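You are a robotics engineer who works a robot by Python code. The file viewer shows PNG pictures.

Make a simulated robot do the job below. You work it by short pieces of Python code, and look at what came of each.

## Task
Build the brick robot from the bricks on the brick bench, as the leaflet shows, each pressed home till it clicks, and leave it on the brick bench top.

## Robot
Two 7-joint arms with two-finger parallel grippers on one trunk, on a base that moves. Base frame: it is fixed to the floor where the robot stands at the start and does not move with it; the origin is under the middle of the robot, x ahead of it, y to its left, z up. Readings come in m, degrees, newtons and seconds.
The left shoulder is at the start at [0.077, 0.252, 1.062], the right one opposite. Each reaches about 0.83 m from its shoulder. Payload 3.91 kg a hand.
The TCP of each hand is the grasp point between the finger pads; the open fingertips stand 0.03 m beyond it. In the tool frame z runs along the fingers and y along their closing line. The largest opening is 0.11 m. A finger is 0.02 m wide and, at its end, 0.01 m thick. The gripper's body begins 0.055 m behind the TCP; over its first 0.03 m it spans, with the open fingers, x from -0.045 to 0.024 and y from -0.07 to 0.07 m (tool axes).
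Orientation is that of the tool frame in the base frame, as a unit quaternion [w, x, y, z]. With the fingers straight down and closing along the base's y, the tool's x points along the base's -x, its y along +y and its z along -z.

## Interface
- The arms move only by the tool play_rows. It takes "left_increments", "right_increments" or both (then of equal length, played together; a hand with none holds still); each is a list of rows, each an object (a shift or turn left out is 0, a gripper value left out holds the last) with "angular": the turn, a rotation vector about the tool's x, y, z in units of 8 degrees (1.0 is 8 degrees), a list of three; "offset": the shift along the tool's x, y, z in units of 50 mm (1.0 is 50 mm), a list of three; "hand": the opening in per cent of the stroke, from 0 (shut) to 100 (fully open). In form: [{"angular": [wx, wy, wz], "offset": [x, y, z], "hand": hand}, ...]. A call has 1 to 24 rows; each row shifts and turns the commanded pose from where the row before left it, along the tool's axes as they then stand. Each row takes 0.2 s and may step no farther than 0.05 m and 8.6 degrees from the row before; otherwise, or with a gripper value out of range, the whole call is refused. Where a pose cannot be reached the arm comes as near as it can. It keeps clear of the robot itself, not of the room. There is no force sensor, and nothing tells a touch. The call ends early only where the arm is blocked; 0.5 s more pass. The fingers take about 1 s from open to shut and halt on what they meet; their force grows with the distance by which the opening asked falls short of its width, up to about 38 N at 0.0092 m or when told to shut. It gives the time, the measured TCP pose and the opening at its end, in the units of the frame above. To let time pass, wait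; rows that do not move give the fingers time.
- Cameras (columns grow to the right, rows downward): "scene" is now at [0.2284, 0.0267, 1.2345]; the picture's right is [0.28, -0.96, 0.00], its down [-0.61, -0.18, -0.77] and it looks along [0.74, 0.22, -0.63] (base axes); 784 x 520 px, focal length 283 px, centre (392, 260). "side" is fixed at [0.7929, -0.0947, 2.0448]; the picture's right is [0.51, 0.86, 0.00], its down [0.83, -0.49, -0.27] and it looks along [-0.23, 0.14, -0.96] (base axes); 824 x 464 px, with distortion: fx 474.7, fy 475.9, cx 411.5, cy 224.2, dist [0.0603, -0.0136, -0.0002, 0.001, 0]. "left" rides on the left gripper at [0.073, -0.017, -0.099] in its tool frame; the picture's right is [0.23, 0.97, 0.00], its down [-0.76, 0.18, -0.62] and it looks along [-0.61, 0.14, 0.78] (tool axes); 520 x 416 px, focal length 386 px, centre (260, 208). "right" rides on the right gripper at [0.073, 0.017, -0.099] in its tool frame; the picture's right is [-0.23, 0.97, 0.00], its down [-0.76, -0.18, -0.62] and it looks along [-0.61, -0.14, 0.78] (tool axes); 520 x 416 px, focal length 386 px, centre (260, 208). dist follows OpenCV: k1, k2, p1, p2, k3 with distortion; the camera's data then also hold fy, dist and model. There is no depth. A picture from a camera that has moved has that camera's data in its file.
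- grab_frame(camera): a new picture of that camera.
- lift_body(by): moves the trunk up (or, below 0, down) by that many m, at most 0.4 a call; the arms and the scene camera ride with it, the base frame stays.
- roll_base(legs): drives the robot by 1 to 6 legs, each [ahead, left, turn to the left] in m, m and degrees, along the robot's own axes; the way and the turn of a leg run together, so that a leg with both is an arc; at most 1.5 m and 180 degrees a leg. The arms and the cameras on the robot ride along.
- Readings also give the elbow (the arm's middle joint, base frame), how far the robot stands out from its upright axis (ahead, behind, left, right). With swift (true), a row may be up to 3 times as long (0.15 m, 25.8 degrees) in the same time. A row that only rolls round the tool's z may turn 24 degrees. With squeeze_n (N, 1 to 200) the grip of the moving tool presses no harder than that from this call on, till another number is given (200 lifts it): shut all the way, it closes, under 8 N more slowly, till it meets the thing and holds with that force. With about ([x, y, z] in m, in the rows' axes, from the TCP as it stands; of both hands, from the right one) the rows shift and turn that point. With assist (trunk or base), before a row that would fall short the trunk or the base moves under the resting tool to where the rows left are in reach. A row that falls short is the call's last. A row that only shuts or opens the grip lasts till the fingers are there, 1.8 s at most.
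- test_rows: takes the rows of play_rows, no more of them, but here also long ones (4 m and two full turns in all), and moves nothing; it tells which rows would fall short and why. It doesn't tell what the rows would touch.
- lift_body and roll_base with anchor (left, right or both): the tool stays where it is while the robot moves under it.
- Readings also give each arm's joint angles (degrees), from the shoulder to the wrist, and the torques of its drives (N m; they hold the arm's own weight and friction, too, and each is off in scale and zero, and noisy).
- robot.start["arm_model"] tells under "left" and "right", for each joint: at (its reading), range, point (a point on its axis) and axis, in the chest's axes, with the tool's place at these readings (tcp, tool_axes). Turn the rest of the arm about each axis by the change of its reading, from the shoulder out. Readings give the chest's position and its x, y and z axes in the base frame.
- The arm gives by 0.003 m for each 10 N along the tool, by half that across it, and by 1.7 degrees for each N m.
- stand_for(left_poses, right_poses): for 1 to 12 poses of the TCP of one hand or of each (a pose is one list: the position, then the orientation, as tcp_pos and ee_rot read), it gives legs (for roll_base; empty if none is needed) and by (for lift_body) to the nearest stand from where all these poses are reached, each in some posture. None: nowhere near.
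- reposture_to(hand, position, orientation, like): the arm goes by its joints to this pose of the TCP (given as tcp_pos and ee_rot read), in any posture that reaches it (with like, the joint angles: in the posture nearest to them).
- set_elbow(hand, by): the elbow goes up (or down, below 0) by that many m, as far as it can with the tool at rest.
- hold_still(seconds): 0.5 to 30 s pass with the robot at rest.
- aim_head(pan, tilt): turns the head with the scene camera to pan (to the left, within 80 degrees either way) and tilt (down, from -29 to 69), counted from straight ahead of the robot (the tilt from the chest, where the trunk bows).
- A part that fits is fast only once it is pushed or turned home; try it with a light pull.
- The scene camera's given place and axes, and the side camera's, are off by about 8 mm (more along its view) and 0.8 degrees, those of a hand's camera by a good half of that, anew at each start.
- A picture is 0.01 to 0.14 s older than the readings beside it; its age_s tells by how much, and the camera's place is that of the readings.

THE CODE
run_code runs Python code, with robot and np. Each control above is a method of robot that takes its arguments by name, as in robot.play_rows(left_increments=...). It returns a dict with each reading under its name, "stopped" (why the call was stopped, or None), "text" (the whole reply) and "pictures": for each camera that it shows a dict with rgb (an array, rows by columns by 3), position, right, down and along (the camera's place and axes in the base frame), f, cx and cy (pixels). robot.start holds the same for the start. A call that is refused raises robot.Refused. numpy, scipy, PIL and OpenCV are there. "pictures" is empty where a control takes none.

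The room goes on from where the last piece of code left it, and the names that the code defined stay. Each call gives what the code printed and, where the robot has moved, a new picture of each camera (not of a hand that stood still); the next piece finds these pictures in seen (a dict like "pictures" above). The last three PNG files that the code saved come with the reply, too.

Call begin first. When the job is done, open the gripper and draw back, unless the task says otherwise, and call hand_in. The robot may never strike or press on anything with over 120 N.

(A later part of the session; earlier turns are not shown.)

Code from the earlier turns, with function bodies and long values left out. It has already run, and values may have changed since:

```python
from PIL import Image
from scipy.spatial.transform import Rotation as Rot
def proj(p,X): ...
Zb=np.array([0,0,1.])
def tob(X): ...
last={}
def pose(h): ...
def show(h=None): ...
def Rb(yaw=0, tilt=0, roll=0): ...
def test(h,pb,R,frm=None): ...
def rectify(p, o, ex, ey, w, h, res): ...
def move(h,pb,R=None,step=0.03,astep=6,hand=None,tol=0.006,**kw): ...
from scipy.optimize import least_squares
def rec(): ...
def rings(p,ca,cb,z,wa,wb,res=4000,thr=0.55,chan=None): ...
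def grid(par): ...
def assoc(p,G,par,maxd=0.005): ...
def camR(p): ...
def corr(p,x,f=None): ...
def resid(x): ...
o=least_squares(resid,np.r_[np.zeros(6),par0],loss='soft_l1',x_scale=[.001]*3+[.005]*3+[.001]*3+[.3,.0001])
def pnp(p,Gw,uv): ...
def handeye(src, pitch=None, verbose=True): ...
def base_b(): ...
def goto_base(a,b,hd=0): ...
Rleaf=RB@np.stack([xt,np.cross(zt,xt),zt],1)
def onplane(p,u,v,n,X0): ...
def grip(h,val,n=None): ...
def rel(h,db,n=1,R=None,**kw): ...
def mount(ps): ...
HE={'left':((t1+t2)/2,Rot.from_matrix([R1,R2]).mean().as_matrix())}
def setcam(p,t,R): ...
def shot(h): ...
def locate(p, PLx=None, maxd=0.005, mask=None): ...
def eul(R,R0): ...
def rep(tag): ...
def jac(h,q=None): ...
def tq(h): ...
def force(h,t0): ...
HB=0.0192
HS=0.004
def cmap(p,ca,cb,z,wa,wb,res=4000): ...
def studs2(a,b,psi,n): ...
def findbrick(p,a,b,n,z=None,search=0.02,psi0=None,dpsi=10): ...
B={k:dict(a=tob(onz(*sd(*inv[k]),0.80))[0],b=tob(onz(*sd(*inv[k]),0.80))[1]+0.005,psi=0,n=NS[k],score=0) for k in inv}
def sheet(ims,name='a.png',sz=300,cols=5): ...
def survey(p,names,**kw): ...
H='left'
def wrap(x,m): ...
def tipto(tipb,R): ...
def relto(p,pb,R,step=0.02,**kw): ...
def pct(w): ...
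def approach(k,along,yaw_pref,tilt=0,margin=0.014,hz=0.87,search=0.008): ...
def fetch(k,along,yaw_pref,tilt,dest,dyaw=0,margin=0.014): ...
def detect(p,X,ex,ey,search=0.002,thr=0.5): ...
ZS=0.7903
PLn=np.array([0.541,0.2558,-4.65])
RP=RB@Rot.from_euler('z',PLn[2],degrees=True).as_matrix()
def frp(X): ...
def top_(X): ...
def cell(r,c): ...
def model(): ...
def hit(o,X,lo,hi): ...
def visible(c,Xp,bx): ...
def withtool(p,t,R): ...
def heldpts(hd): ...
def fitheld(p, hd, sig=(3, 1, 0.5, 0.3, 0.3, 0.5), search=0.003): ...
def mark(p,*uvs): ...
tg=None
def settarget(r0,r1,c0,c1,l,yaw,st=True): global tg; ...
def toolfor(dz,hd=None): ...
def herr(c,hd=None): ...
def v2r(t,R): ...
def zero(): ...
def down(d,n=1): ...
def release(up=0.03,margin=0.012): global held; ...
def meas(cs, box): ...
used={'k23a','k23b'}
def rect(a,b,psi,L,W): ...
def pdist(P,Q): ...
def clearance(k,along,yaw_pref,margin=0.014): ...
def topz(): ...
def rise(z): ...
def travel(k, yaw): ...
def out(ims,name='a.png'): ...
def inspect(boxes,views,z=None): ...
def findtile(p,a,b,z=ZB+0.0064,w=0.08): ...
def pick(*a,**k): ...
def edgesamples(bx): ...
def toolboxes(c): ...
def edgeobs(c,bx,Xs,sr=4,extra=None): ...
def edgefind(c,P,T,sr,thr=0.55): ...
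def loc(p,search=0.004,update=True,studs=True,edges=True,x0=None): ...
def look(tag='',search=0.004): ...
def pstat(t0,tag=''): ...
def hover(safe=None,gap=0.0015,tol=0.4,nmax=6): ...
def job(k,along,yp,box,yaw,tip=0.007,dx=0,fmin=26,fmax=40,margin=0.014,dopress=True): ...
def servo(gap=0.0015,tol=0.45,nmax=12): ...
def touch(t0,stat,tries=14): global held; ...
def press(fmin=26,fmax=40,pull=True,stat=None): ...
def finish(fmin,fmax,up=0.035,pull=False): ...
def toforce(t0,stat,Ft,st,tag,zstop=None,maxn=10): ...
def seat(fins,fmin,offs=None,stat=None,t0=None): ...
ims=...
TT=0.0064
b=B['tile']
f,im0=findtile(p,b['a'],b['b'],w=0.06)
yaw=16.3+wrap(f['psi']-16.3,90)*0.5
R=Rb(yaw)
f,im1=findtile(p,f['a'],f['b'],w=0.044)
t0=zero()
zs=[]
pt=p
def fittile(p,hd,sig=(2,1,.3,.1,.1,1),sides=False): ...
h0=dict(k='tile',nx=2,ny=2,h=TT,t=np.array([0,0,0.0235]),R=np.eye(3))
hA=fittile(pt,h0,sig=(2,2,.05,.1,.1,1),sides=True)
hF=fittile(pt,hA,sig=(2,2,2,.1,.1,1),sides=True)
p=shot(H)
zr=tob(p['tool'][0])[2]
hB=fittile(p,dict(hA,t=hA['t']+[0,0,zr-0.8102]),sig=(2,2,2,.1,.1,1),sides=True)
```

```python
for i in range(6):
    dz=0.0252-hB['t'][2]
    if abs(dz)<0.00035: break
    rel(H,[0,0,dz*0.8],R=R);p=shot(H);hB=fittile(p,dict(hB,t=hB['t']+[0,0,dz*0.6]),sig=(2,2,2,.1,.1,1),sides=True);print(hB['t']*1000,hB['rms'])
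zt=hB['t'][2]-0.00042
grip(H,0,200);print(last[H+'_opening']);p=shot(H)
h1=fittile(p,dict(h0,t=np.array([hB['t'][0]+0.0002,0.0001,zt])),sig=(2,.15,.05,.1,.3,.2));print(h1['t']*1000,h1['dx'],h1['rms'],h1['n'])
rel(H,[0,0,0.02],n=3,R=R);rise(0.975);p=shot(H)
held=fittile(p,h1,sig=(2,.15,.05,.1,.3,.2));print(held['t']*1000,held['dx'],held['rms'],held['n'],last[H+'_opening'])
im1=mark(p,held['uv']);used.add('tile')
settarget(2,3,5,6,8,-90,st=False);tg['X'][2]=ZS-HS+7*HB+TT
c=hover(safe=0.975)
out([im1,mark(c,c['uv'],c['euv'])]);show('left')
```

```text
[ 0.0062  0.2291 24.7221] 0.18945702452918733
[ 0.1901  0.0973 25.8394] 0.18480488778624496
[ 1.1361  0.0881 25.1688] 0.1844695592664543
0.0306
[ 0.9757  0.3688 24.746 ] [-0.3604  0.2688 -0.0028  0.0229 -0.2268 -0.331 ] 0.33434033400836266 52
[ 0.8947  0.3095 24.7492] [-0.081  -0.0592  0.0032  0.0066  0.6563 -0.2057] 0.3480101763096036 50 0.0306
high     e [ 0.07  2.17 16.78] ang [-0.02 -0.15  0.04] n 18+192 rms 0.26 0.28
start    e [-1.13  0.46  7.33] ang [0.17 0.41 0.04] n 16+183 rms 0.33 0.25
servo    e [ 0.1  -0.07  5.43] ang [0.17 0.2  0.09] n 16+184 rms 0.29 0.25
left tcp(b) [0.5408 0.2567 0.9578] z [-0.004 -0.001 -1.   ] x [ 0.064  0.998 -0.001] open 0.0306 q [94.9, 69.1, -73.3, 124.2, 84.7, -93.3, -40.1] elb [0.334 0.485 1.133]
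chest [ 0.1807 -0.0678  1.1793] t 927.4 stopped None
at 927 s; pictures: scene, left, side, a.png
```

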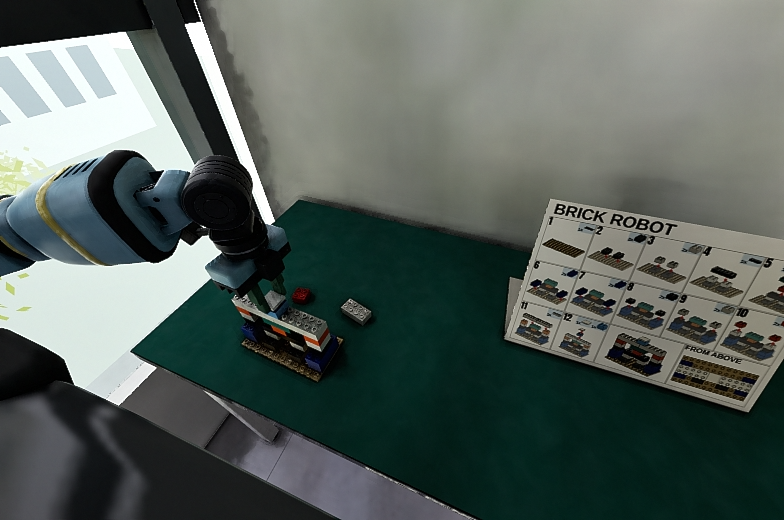

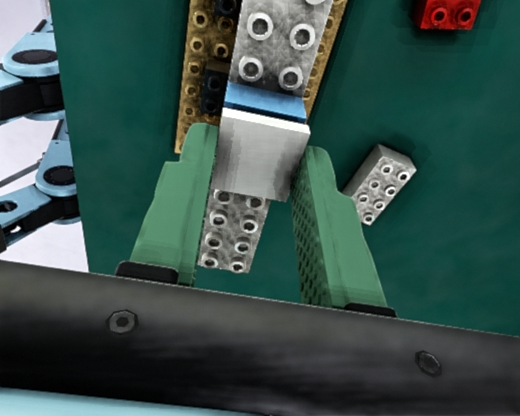

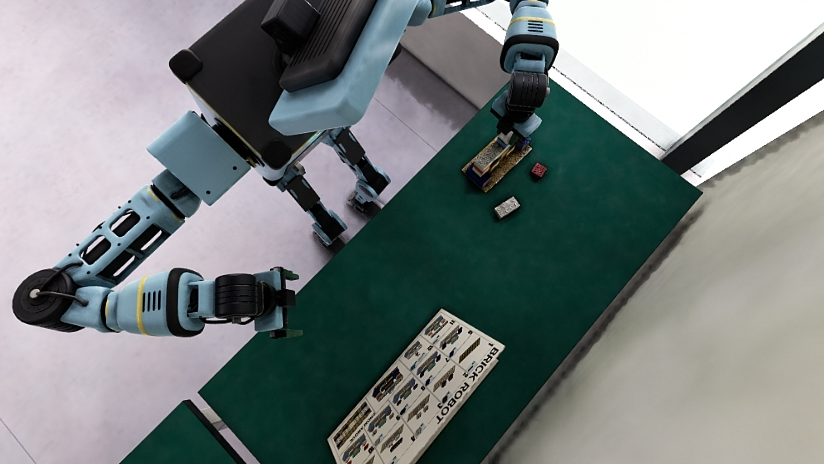

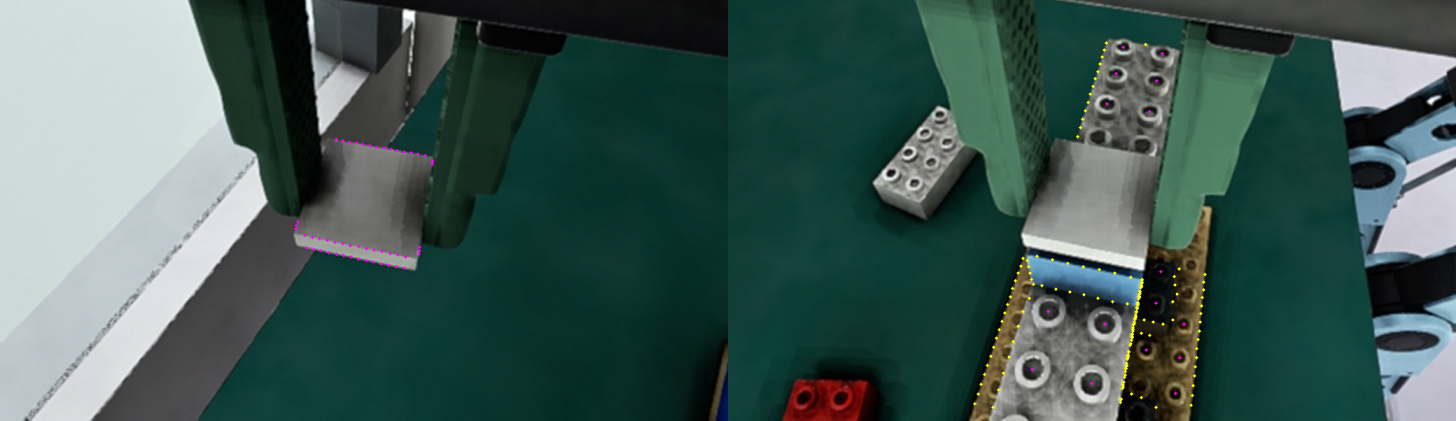

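```python
held['R']=np.eye(3);held['t']=np.array([0.001,0.00018,held['t'][2]])
def tstat(t0,tag=''):
    c=loc(shot(H),0.003);hh=fittile(c,held,sig=(1,.3,.5,.2,1,.3));e,ea=herr(c);e2,ea2=herr(c,hh);F=force(H,t0)
    print(f"{tag:6s} e {e.round(2)} {ea.round(2)} slip {hh['dx'][[0,2,4]].round(2)} F {F.round(1)} n {c['n']}+{c['ne']} rms {c['rms']:.2f} {c['erms']:.2f}")
    return c,hh,e,e2,F
servo()
ok,im=seat(14,19,offs=[(0,0.1),(-.5,0.1),(.5,0.1),(0,.6),(0,-.4),(-1,0),(1,0)],stat=tstat);out([im]);print(ok)
```

```text
start    e [-0.03  0.04  5.43] ang [-0.27  0.18 -0.44] n 16+184 rms 0.30 0.26
servo    e [0.05 0.04 6.28] ang [-0.27  0.17 -0.43] n 16+183 rms 0.26 0.27
servo    e [-0.43 -0.25  5.77] ang [-0.14 -0.15 -0.05] n 17+181 rms 0.45 0.38
servo    e [-0.28 -0.25  5.87] ang [-0.13 -0.12 -0.11] n 17+181 rms 0.51 0.36
pre    e [-0.25 -0.34  5.88] [-0.11 -0.13 -0.08] slip [ 0.4  -0.82  1.23] F [-0.3  0.1  0.1] n 17+181 rms 0.48 0.33
light  e [-0.26 -0.45  3.25] [-0.13 -0.19 -0.1 ] slip [ 0.4  -0.8   1.35] F [-0.2  0.4 -0.5] n 19+181 rms 0.40 0.38
light  e [-0.31 -0.44  3.29] [-0.1  -0.23 -0.09] slip [ 0.49 -0.95  1.44] F [ 0.5 -0.  -3.3] n 19+176 rms 0.37 0.33
slide  e [ 0.35 -0.53  2.02] [-0.09 -0.22 -0.02] slip [ 0.65 -1.27  1.61] F [ 0.9  0.  -2. ] n 19+169 rms 0.31 0.27
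try    e [ 0.35 -0.55  2.  ] [-0.07 -0.23 -0.01] slip [ 0.66 -1.3   1.63] F [ 0.7 -0.7 -5.4] n 19+170 rms 0.30 0.26
try    e [ 0.41 -0.56  1.35] [ 0.03 -0.36 -0.02] slip [ 0.26 -0.59  1.11] F [  1.5  -1.  -10.1] n 17+180 rms 0.39 0.31
home   e [ 0.43 -0.59 -1.17] [-0.04 -0.36 -0.05] slip [-0.48  0.6   0.31] F [  4.6   0.2 -12.3] n 18+185 rms 0.39 0.28
home   e [ 0.49 -0.59 -1.22] [-0.06 -0.54 -0.09] slip [-0.43  0.51  0.39] F [  1.5  -0.2 -15. ] n 18+193 rms 0.45 0.42
home   e [ 0.63 -0.6  -1.4 ] [-0.23 -0.77 -0.22] slip [-0.34  0.39  0.49] F [  1.    0.7 -19.1] n 17+189 rms 0.61 0.57
unload e [ 0.54 -0.56 -1.24] [-0.19 -0.66 -0.13] slip [-0.31  0.33  0.53] F [-0.3  2.  -1.7] n 18+193 rms 0.46 0.46
True
at 934 s; pictures: scene, left, side, a.png
```

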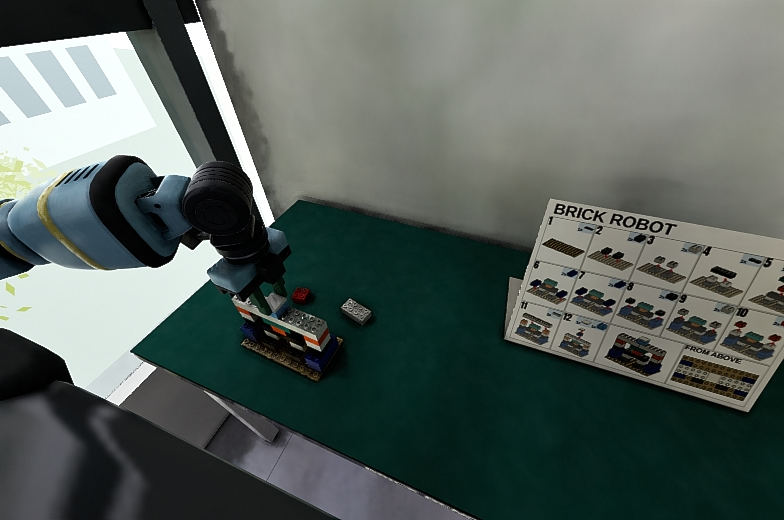

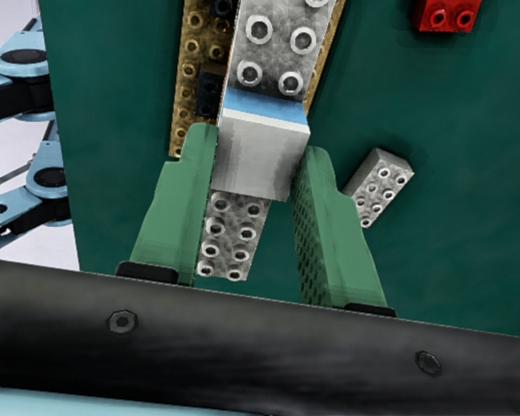

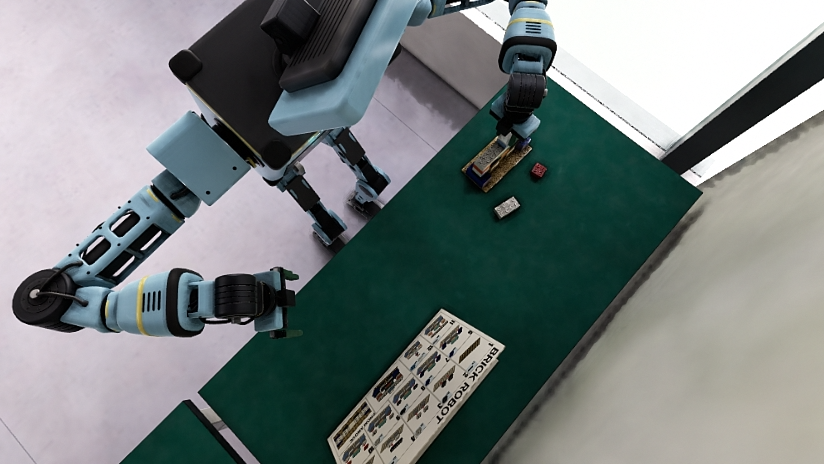

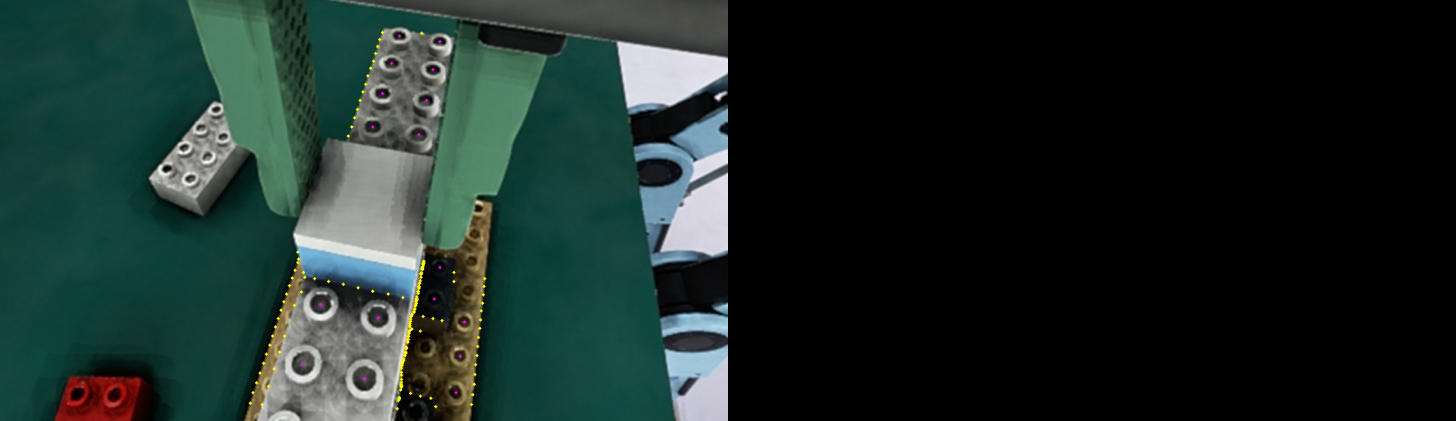

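```python
w=last[H+'_opening'];grip(H,pct(w+0.014),200);held=None;rel(H,[0,0,0.03],n=3,R=tg['R'])
_model=model
def model():
    S,X,bx=_model();k=[i for i,q in enumerate(S) if q[2]!=7]
    return [S[i] for i in k],X[k],bx+[(np.r_[cell(2,6)-.008,ZS-HS+7*HB],np.r_[cell(3,5)+.008,ZS-HS+7*HB+TT])]
grip(H,0,200)
def thumb(Xp,yaw,Ft=35):
    global tg
    R=Rb(yaw+PLn[2]);tg=dict(X=np.array(Xp),R=R)
    t,Rr=v2r(frp(np.array(Xp)+[0,0,0.03+0.006]),R);pb=tob(t)
    rise(0.98);move(H,[pb[0],pb[1],0.98],Rr,astep=7);move(H,pb,Rr,step=0.015)
    c=loc(shot(H));relto(c,tob(frp(np.array(Xp)+[0,0,0.032])),R);t0=zero()
    for i in range(10):
        down(0.003 if i<4 else 0.002);c=loc(shot(H),0.003);F=force(H,t0);e=(top_(c['tool'][0])-[0,0,0.03]-Xp)*1000
        print('  tip vs nominal top',e.round(2),'F',F.round(1),c['n'],c['ne'])
        if F[2]<-Ft+2: break
    down(-abs(F[2])/2.6/1000-0.002,3);rise(0.98)
    return mark(c,c['uv'],c['euv'])
ims=[thumb([0,0,ZS-HS+7*HB+TT],-90),thumb([0,0.079,ZS+6*HB],-90),thumb([0,-0.079,ZS+6*HB],90)]
out(ims);show('left')
```

```text
tip vs nominal top [ 0.29  0.14 -0.67] F [ 0.7 -0.5 -1. ] 12 247
  tip vs nominal top [ 0.15  0.08 -0.88] F [-1.   1.5 -6.9] 13 242
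  tip vs nominal top [ 0.21 -0.18 -1.56] F [  0.7   0.8 -14.2] 13 250
  tip vs nominal top [ 0.17 -0.25 -1.68] F [ -1.2   0.1 -20.2] 12 248
  tip vs nominal top [ 0.3  -0.28 -1.67] F [  1.2  -2.9 -23.2] 12 246
  tip vs nominal top [ 0.25 -0.32 -1.8 ] F [  2.4  -3.4 -27.7] 12 247
  tip vs nominal top [ 0.37 -0.35 -1.87] F [  2.4  -3.  -31.2] 13 244
  tip vs nominal top [ 0.47 -0.31 -1.78] F [  2.4  -3.4 -35.7] 14 245
  tip vs nominal top [-0.06  0.12 -0.32] F [ 0.4  0.3 -2.2] 16 264
  tip vs nominal top [-0.06  0.11 -0.3 ] F [ 0.   1.7 -7.1] 15 267
  tip vs nominal top [-0.04  0.07 -0.37] F [  1.7   0.7 -16.3] 16 279
  tip vs nominal top [-0.07  0.17 -0.28] F [  3.5   1.4 -18.9] 17 269
  tip vs nominal top [-0.05  0.18 -0.33] F [  4.6   1.2 -24.3] 15 272
  tip vs nominal top [-0.06  0.11 -0.4 ] F [  1.1   0.5 -26.2] 18 274
  tip vs nominal top [-0.04  0.08 -0.51] F [  6.    0.2 -34.9] 17 273
MOVE SHORT 0.031166615081404968 38.557779105333374 time: 961.1
left_tcp_pos: [0.456, 0.3535, 0.9805]
left_ee_rot: [0.0, 0.945, -0.328, 0.0]
left_opening: 0.0
left_joint angles: [115.5, 63.2, -93.8, 126.4, 90.1, -88.1, -172.3]
left_joint torques: [11.28, -0.57, 6.68, 0.32, -0.06, 0.11, 0.17]
left_elbow: [0.2225, 0.5578, 1.1821]
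left hand out of reach, approached as far as the arm can: row 1 (row 1: joint 7 at its end (1 is at the shoulder); short b
Traceback (most recent call last):
  File "code72", line 20, in <module>
    ims=[thumb([0,0,ZS-HS+7*HB+TT],-90),thumb([0,0.079,ZS+6*HB],-90),thumb([0,-0.079,ZS+6*HB],90)]
                                                                     ~~~~~^^^^^^^^^^^^^^^^^^^^^^^
  File "code72", line 12, in thumb
    rise(0.98);move(H,[pb[0],pb[1],0.98],Rr,astep=7);move(H,pb,Rr,step=0.015)
               ~~~~^^^^^^^^^^^^^^^^^^^^^^^^^^^^^^^^^
  File "code8", line 9, in move
    print('MOVE SHORT',e,ea,r['text'][:400]); raise RuntimeError('short')
                                              ^^^^^^^^^^^^^^^^^^^^^^^^^^^
RuntimeError: short
at 961 s; pictures: scene, left, side
```

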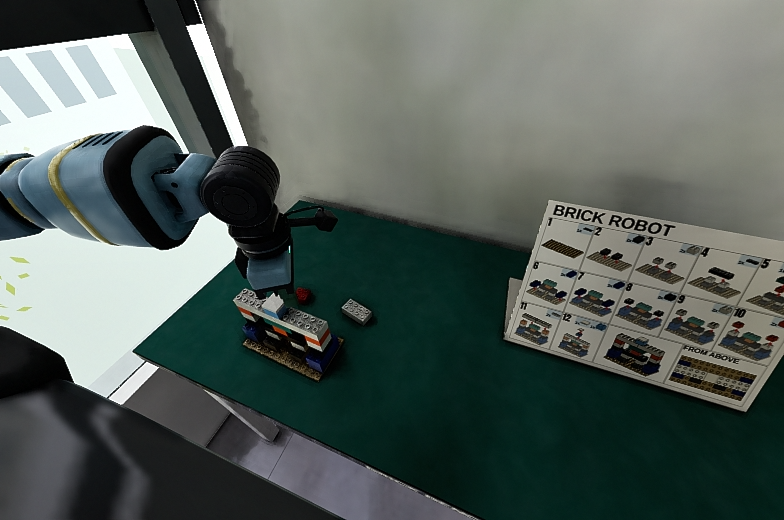

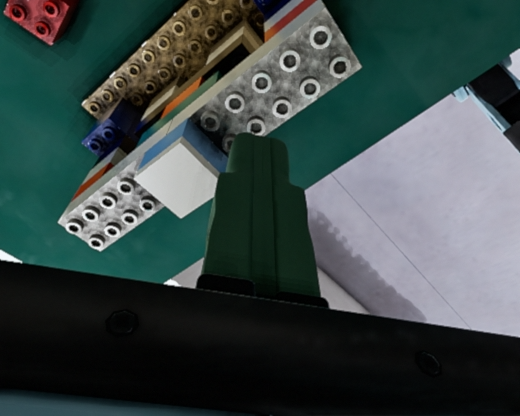

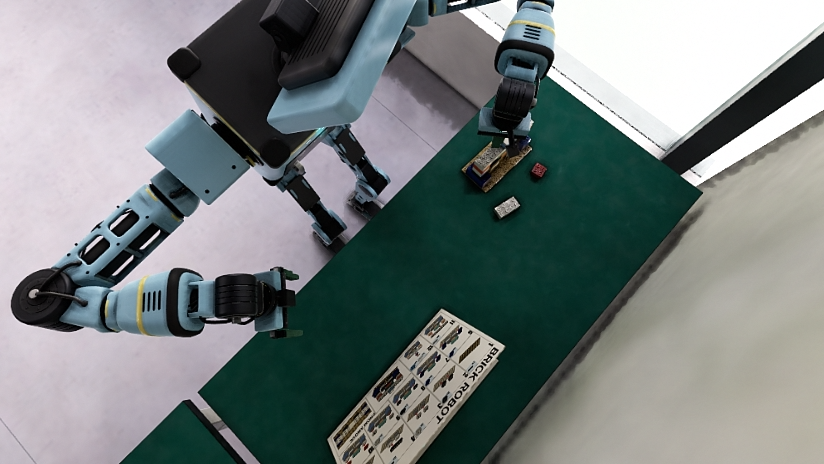

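```python
for yw in (-170,-90,0,60): move(H,[0.54,0.22,0.98],Rb(yw),astep=7)
show('left')
ims=[thumb([0,-0.079,ZS+6*HB],90)]
move(H,[0.54,0.22,0.98],Rb(0),astep=7)
ims.append(thumb([0,0,ZS-HS+7*HB+TT],-90))
out(ims);show('left')
```

```text
left tcp(b) [0.5394 0.2207 0.9815] z [ 0.004  0.001 -1.   ] x [-0.498 -0.867 -0.003] open 0.0 q [115.5, 64.6, -94.6, 125.8, 89.8, -87.7, 120.7] elb [0.365 0.473 1.184]
chest [ 0.1788 -0.07    1.1842] t 971.4 stopped None
  tip vs nominal top [-0.65  0.09  0.09] F [ 0.1  0.  -3.1] 18 251
  tip vs nominal top [-0.59  0.05  0.16] F [  0.5  -1.1 -10. ] 17 239
  tip vs nominal top [-0.68  0.08  0.12] F [  1.8  -3.  -17.5] 18 235
  tip vs nominal top [-0.74  0.09  0.05] F [  2.9  -4.4 -24.2] 19 232
  tip vs nominal top [-0.77  0.07  0.05] F [  3.7  -4.7 -28.6] 18 228
  tip vs nominal top [-0.8   0.08 -0.03] F [  4.1  -5.6 -33. ] 18 227
  tip vs nominal top [ 0.34  0.93 -1.24] F [ 0.3 -0.8 -1. ] 12 243
  tip vs nominal top [ 0.2   0.97 -1.18] F [ 3.9 -1.6 -7.7] 12 243
  tip vs nominal top [ 0.25  0.97 -1.29] F [  2.5  -2.4 -14.4] 14 245
  tip vs nominal top [ 0.28  0.92 -1.41] F [  4.   -3.8 -21.4] 13 243
  tip vs nominal top [ 0.2   0.92 -1.45] F [  3.5  -2.  -25.1] 12 247
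  tip vs nominal top [ 0.27  0.91 -1.53] F [  5.   -4.4 -30.3] 12 244
  tip vs nominal top [ 0.35  0.89 -1.48] F [  5.4  -6.  -34.1] 14 243
left tcp(b) [0.541  0.2587 0.9787] z [ 0.     0.003 -1.   ] x [0.063 0.998 0.003] open 0.0 q [113.5, 69.7, -93.3, 123.9, 89.0, -88.1, -39.9] elb [0.335 0.486 1.18 ]
chest [ 0.1796 -0.0684  1.1862] t 994.0 stopped None
at 994 s; pictures: scene, left, side, a.png
```

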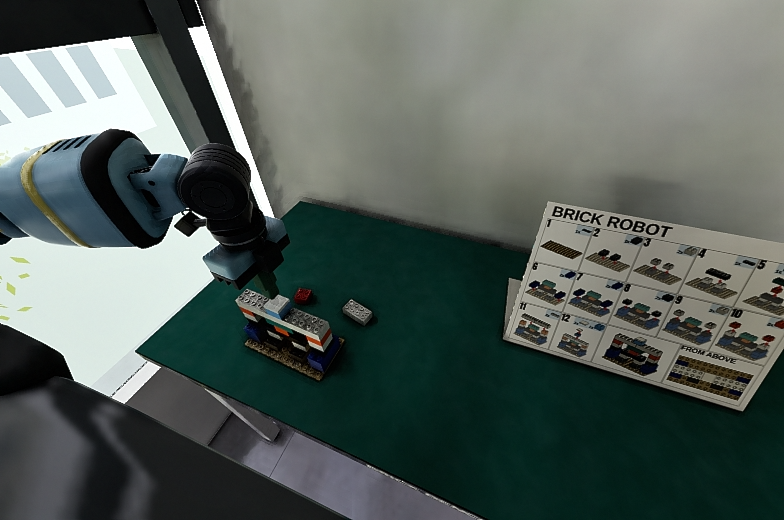

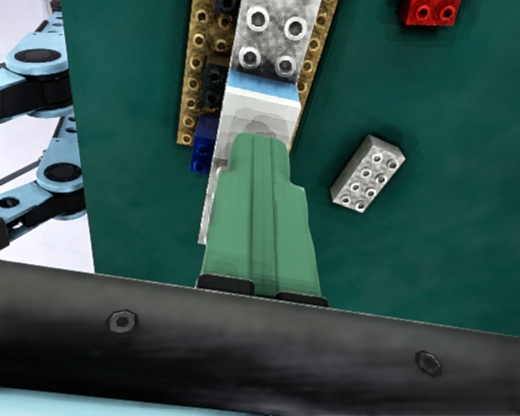

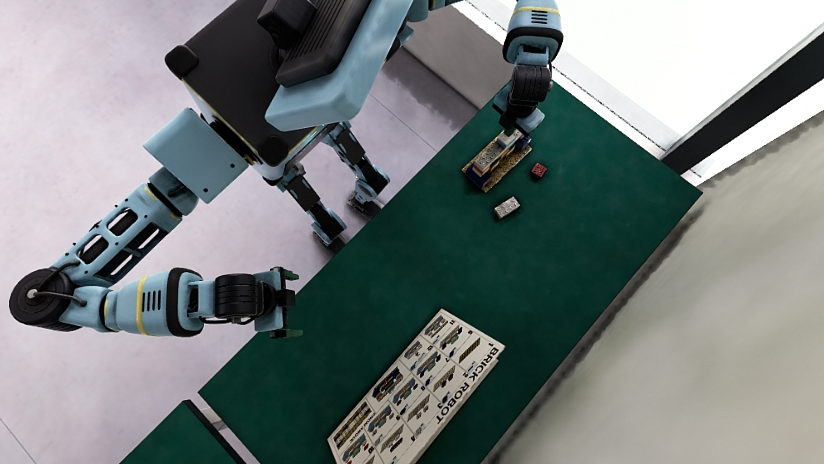

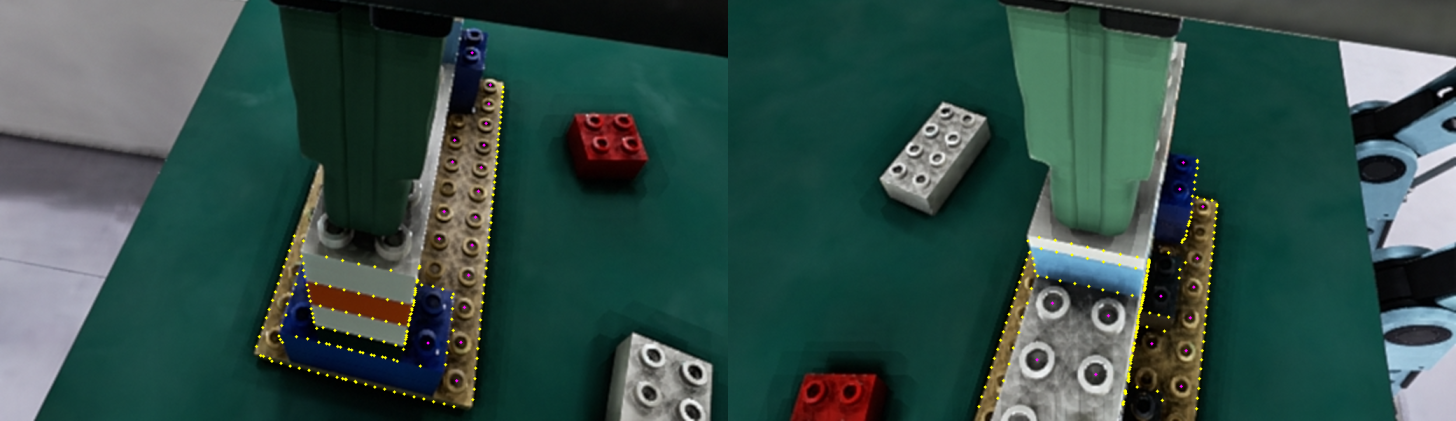

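```python
move(H,[0.54,0.25,1.02],Rb(0),astep=7,hand=100)
goto_base(0.0,-0.05);show('left')
print(test(H,[0.43,0.24,0.93],Rb(0,48))['text'])
move(H,[0.41,0.24,1.0],Rb(0,48));move(H,[0.43,0.24,0.935],Rb(0,48),step=0.015);show('left')
c=loc(shot(H),0.004,update=False);print(c['n'],c['ne'],c['erms'],c['dx'])
pf=c
o=frp([-0.016,0.11,0.94])
Image.fromarray(rectify(c,o,-RP[:,1],-Zb,0.22,0.19,5500)).save('a.png')
```

```text
base (array([-0.0022, -0.0508]), 0.6000000000000014) None
left tcp(b) [0.3936 0.2672 1.02  ] z [ 0.005  0.003 -1.   ] x [-1.    -0.003 -0.005] open 0.11 q [119.2, 68.6, -91.6, 124.3, 94.5, -92.4, 55.3] elb [0.191 0.499 1.194]
chest [ 0.0323 -0.053   1.1861] t 998.9 stopped None
every row is in reach
MOVE SHORT 0.009471723199669456 13.493071733577693 time: 1000.8
left_tcp_pos: [0.321, 0.3531, 1.0056]
left_ee_rot: [0.294, -0.139, 0.945, 0.04]
left_opening: 0.11
left_joint angles: [111.2, 76.5, -92.6, 143.7, 54.3, -75.0, 71.7]
left_joint torques: [8.74, -0.24, 6.06, 0.62, -0.38, 0.33, 0.1]
left_elbow: [-0.0004, 0.5387, 1.1754]
left hand out of reach, approached as far as the arm can: row 7 (row 7: joint 4 at its end (1 is at the shoulder); short
Traceback (most recent call last):
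  File "code74", line 5, in <module>
    move(H,[0.41,0.24,1.0],Rb(0,48));move(H,[0.43,0.24,0.935],Rb(0,48),step=0.015);show('left')
    ~~~~^^^^^^^^^^^^^^^^^^^^^^^^^^^^
  File "code8", line 9, in move
    print('MOVE SHORT',e,ea,r['text'][:400]); raise RuntimeError('short')
                                              ^^^^^^^^^^^^^^^^^^^^^^^^^^^
RuntimeError: short
at 1001 s; pictures: scene, right, left, side
```

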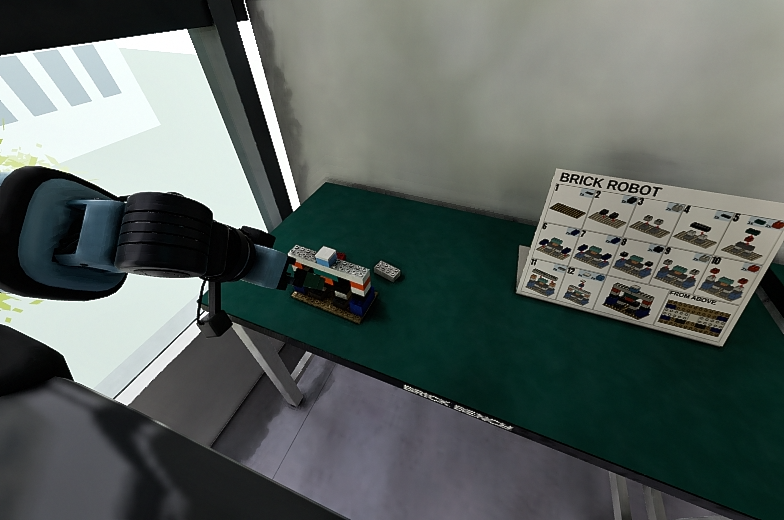

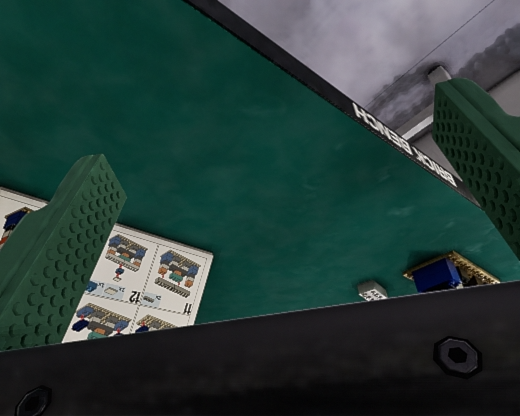

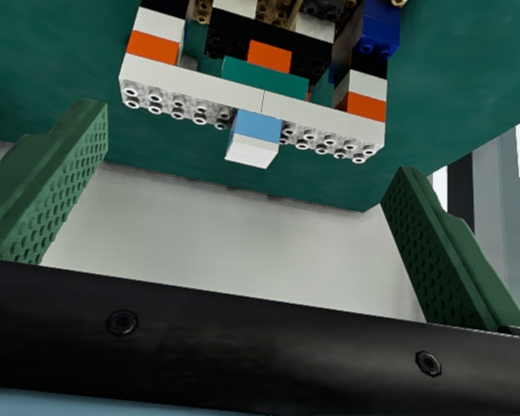

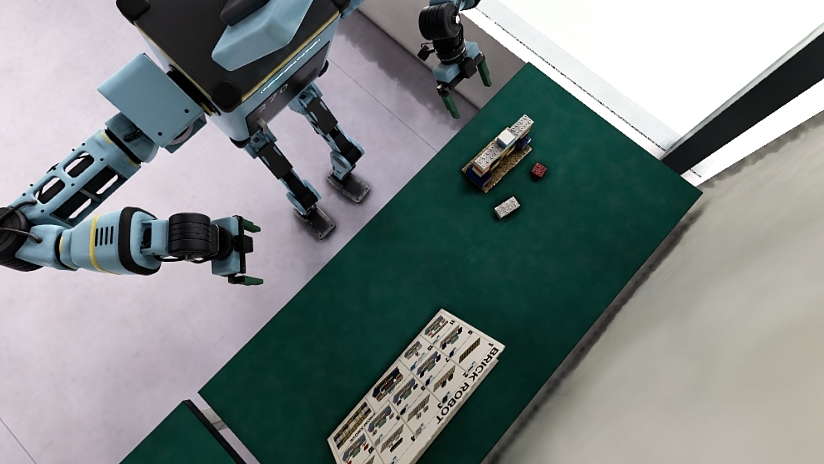

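```python
print(test(H,[0.425,0.24,0.90],Rb(0,42))['text'])
move(H,[0.425,0.24,0.90],Rb(0,42),step=0.015);show('left')
c=loc(shot(H),0.004,update=False);print(c['n'],c['ne'],c['erms'],c['dx'])
pf=c
o=frp([-0.016,0.11,0.94])
Image.fromarray(rectify(c,o,-RP[:,1],-Zb,0.22,0.19,5500)).save('a.png')
```

```text
every row is in reach
left tcp(b) [0.4247 0.2402 0.9006] z [ 0.669  0.004 -0.743] x [-0.743  0.006 -0.669] open 0.11 q [96.3, 71.1, -103.2, 138.3, 20.9, -66.5, 85.0] elb [0.174 0.508 1.134]
chest [ 0.0339 -0.051   1.1848] t 1003.5 stopped None
24 615 0.368339748744455 [ 0.094  -0.1624  0.2942 -0.0156 -0.0173 -0.1958]
at 1003 s; pictures: scene, left, side, a.png
```

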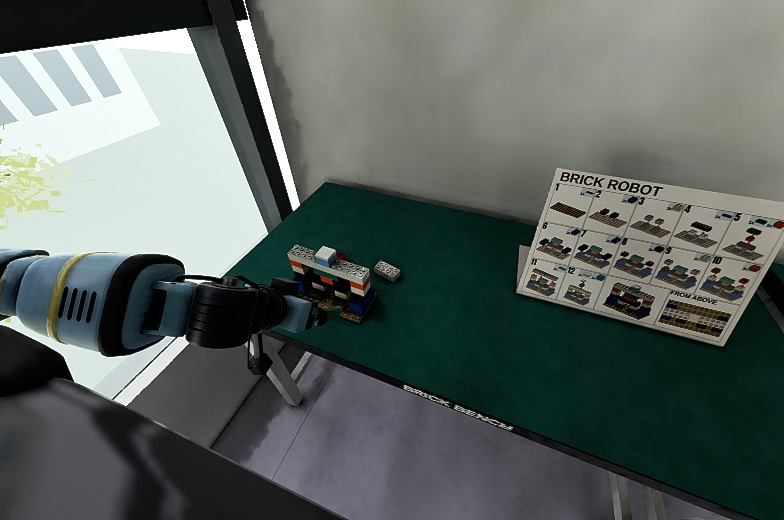

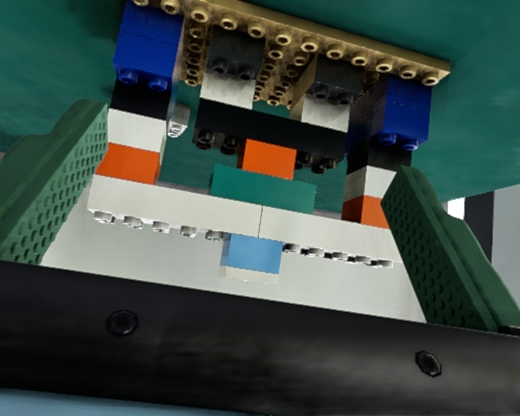

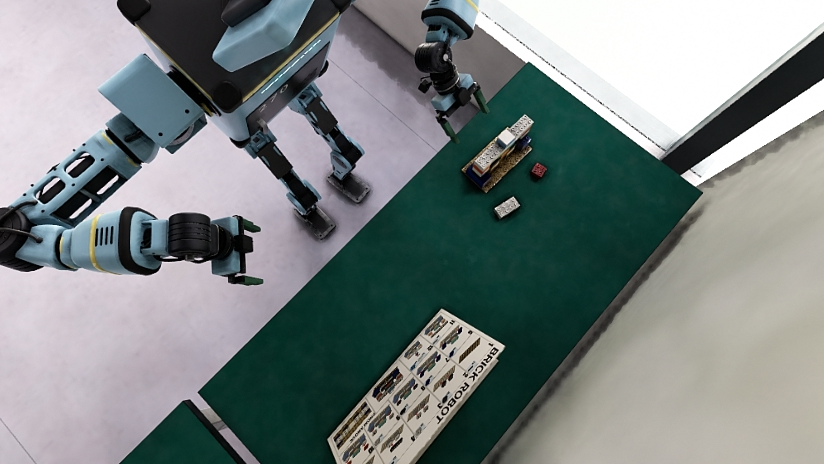

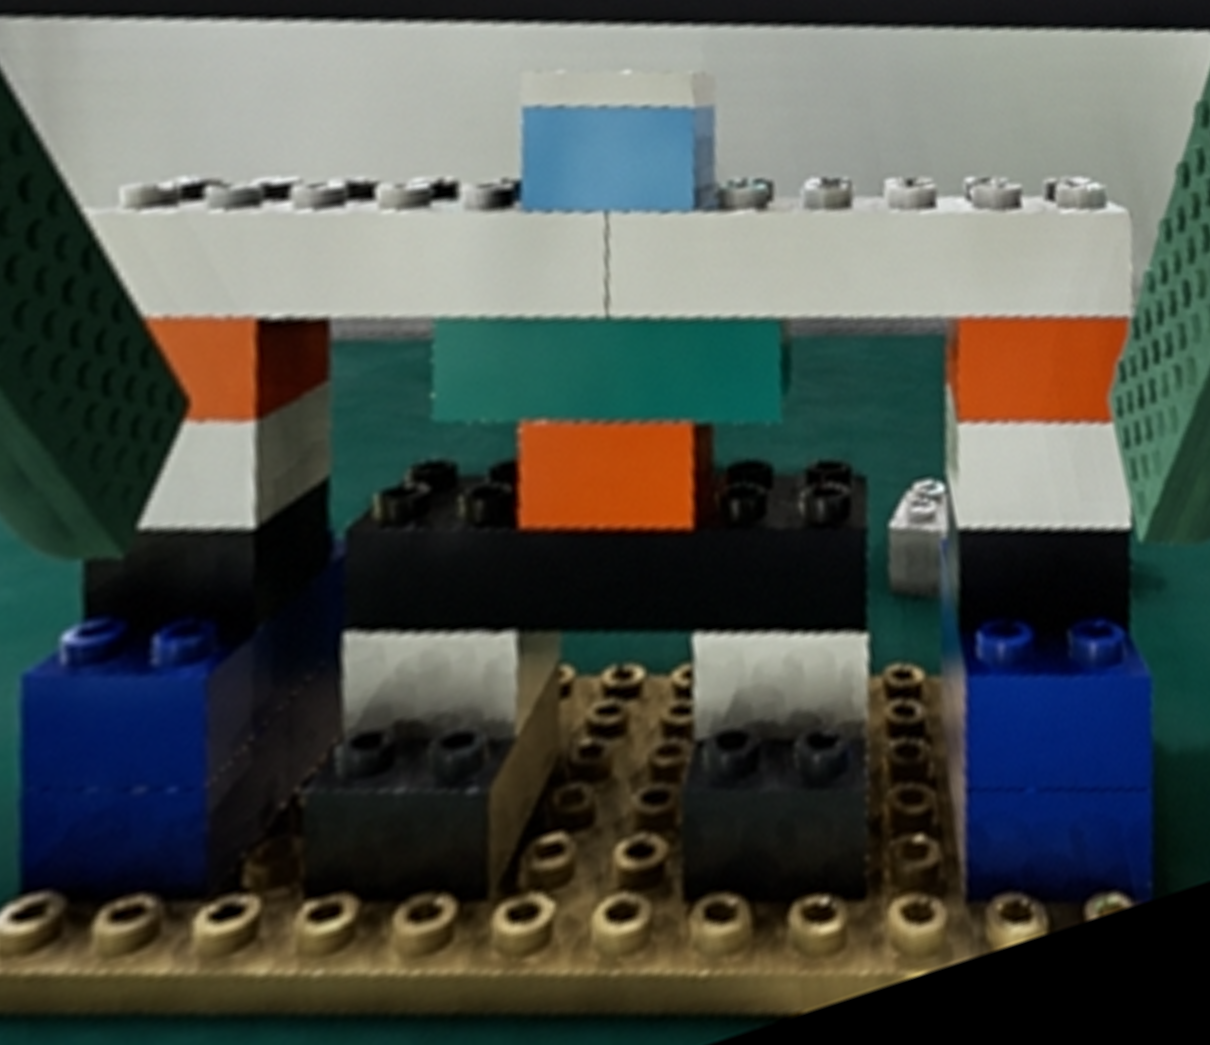

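```python
move(H,[0.40,0.26,0.97],Rb(0,15));move(H,[0.37,0.27,1.06],Rb(0,0));show()
goto_base(0.0,-0.285)
goto_base(0.242,-0.285);show()
print(test('right',[0.60,-0.66,0.98],Rleaf)['text'])
```

```text
left tcp(b) [0.3718 0.272  1.0599] z [ 0.004 -0.001 -1.   ] x [-1.    -0.001 -0.004] open 0.11 q [122.4, 71.2, -88.2, 127.3, 99.5, -97.1, 56.0] elb [0.179 0.509 1.209]
right tcp(b) [ 0.3223 -0.3876  1.0192] z [ 0.162  0.203 -0.966] x [-0.613 -0.746 -0.26 ] open 0.1096 q [82.8, 93.9, -56.7, 141.7, 95.1, -76.3, -1.5] elb [ 0.068 -0.636  1.194]
chest [ 0.0319 -0.0533  1.1878] t 1006.2 stopped None
base (array([ 0.0048, -0.2835]), 0.6999999999999993) None
base (array([ 0.2383, -0.2817]), 0.6999999999999993) None
left tcp(b) [0.6129 0.0383 1.0607] z [ 0.006  0.001 -1.   ] x [-1.     0.001 -0.006] open 0.11 q [122.4, 71.2, -88.2, 127.3, 99.5, -97.1, 56.1] elb [0.418 0.273 1.204]
right tcp(b) [ 0.5629 -0.6215  1.0203] z [ 0.161  0.2   -0.966] x [-0.616 -0.745 -0.257] open 0.1096 q [82.9, 93.9, -56.7, 141.7, 95.1, -76.3, -1.5] elb [ 0.308 -0.873  1.198]
chest [ 0.2722 -0.2853  1.1902] t 1011.4 stopped None
every row is in reach
at 1011 s; pictures: scene, right, left, side
```

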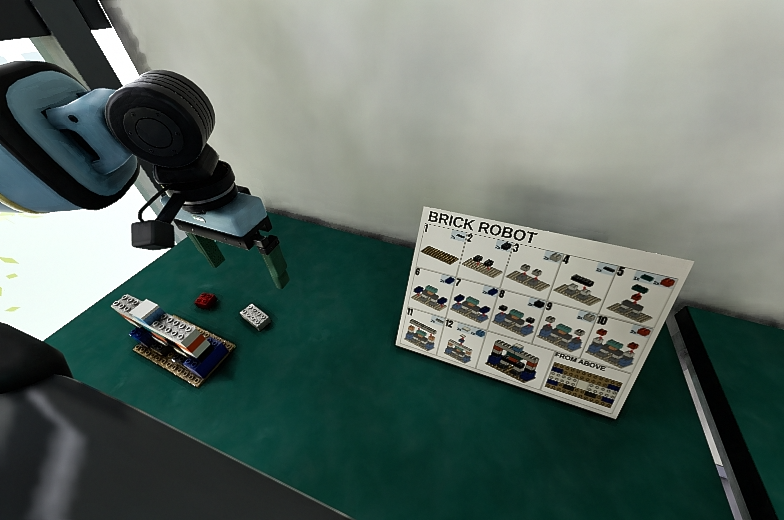

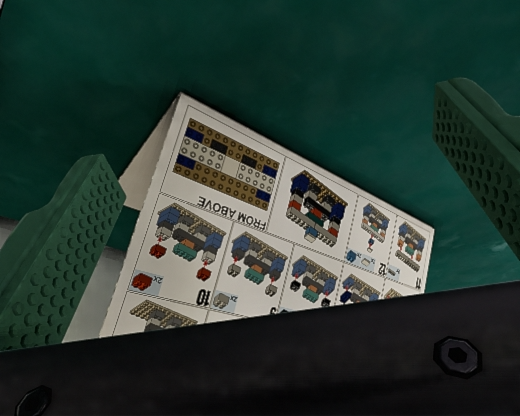

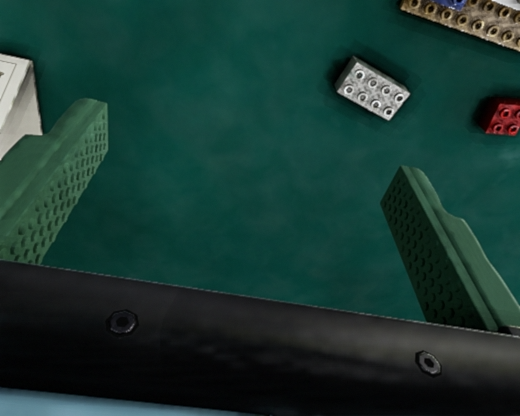

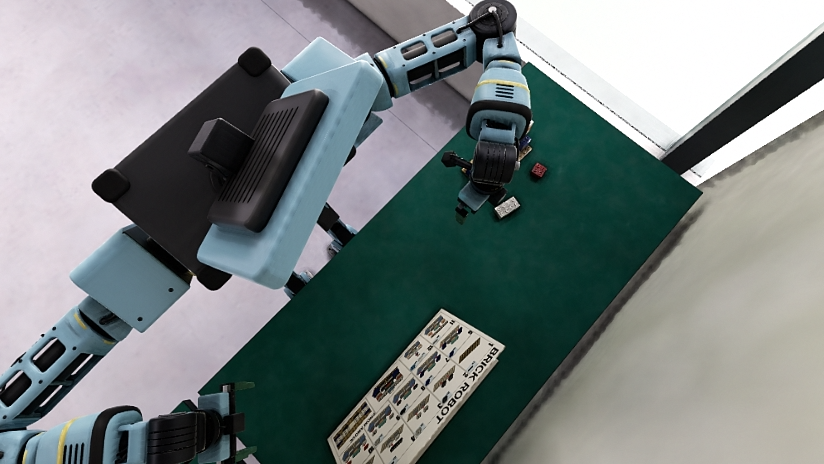

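```python
move('right',[0.60,-0.66,0.98],Rleaf,hand=45);show('right')
print(test('right',[0.768,-0.645,0.8895],Rleaf)['text'])
move('right',[0.768,-0.645,0.8895],Rleaf,step=0.02);show('right')
move('right',[0.7685,-0.575,0.8895],Rleaf,step=0.012,hand=35);show('right')
```

```text
right tcp(b) [ 0.5997 -0.6601  0.9802] z [-0.247  0.869 -0.428] x [0.435 0.495 0.752] open 0.0497 q [69.0, 83.5, -63.6, 96.7, 148.4, -85.5, 108.4] elb [ 0.353 -0.861  1.149]
chest [ 0.2718 -0.2852  1.1902] t 1017.6 stopped None
every row is in reach
right tcp(b) [ 0.7657 -0.6451  0.889 ] z [-0.254  0.865 -0.432] x [0.434 0.502 0.748] open 0.0497 q [82.0, 45.2, -64.5, 41.8, 132.8, -102.8, 101.2] elb [ 0.523 -0.751  1.054]
chest [ 0.2754 -0.2844  1.1837] t 1020.0 stopped None
right tcp(b) [ 0.77   -0.5739  0.8896] z [-0.252  0.865 -0.434] x [0.433 0.502 0.749] open 0.0388 q [80.4, 45.1, -65.9, 55.1, 134.6, -92.0, 108.8] elb [ 0.522 -0.753  1.05 ]
chest [ 0.275  -0.2846  1.1837] t 1021.6 stopped None
at 1022 s; pictures: scene, right, side
```

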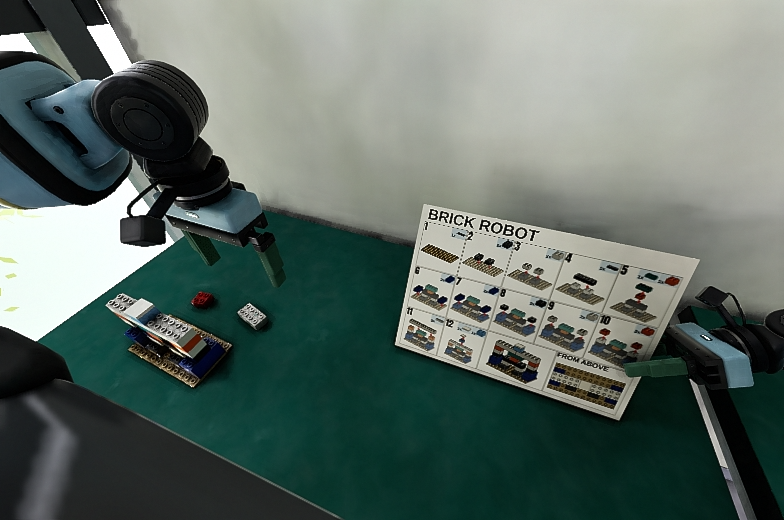

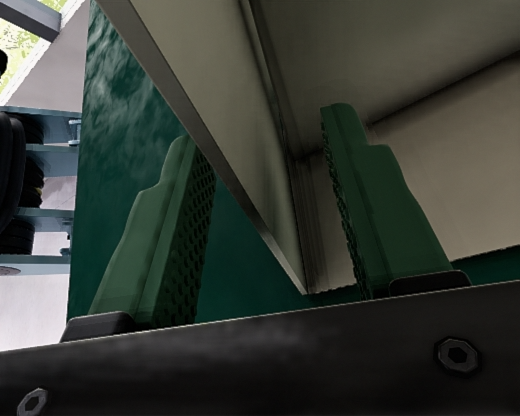

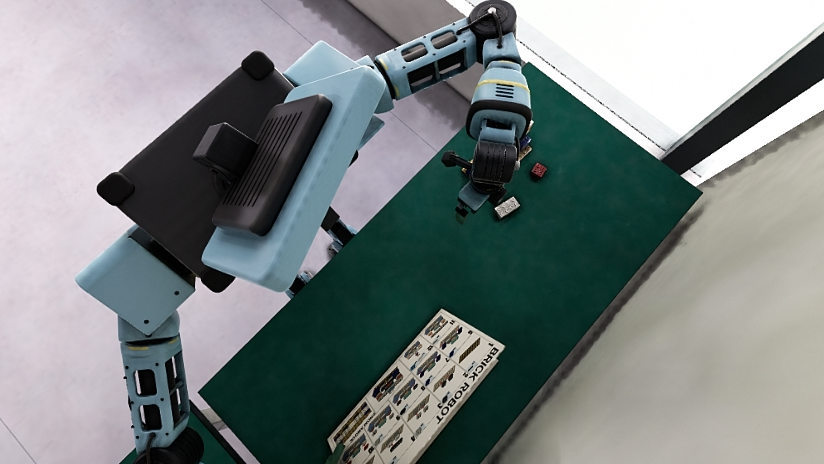

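```python
rel('right',[-0.002,0,0],R=Rleaf)
grip('right',8);grip('right',0,25);show('right');print(last['right_joint torques'])
for bt in (-0.47,-0.36,-0.27):
    t=tob(pose('right')[0]);d=np.array([0.769,bt,0.8898])-t
    r=rel('right',d,n=12);show('right')
    if 'out of reach' in r['text'] or r['stopped']: print(r['text']);break
```

```text
right tcp(b) [ 0.7668 -0.5755  0.8911] z [-0.251  0.862 -0.44 ] x [0.43  0.507 0.747] open 0.003 q [80.2, 45.9, -65.8, 56.6, 134.4, -91.4, 109.1] elb [ 0.518 -0.755  1.049]
chest [ 0.275  -0.2848  1.1837] t 1024.1 stopped None
[16.61, 5.94, 5.99, 1.81, 1.06, -0.02, -0.15]
right tcp(b) [ 0.7693 -0.4686  0.8897] z [-0.248  0.864 -0.439] x [0.433 0.504 0.747] open 0.003 q [79.5, 40.3, -67.1, 66.6, 132.3, -78.8, 118.4] elb [ 0.53  -0.729  1.035]
chest [ 0.2745 -0.2847  1.1829] t 1026.9 stopped None
right tcp(b) [ 0.7692 -0.362   0.8894] z [-0.248  0.864 -0.439] x [0.433 0.504 0.747] open 0.003 q [80.7, 31.1, -69.8, 69.8, 128.5, -68.8, 126.1] elb [ 0.556 -0.68   1.027]
chest [ 0.2744 -0.2846  1.1828] t 1029.7 stopped None
right tcp(b) [ 0.7694 -0.2672  0.8909] z [-0.25   0.863 -0.44 ] x [0.433 0.506 0.746] open 0.003 q [81.7, 20.2, -71.1, 66.6, 124.1, -63.1, 131.4] elb [ 0.578 -0.625  1.016]
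chest [ 0.2747 -0.2844  1.1827] t 1032.4 stopped None
at 1032 s; pictures: scene, right, side
```

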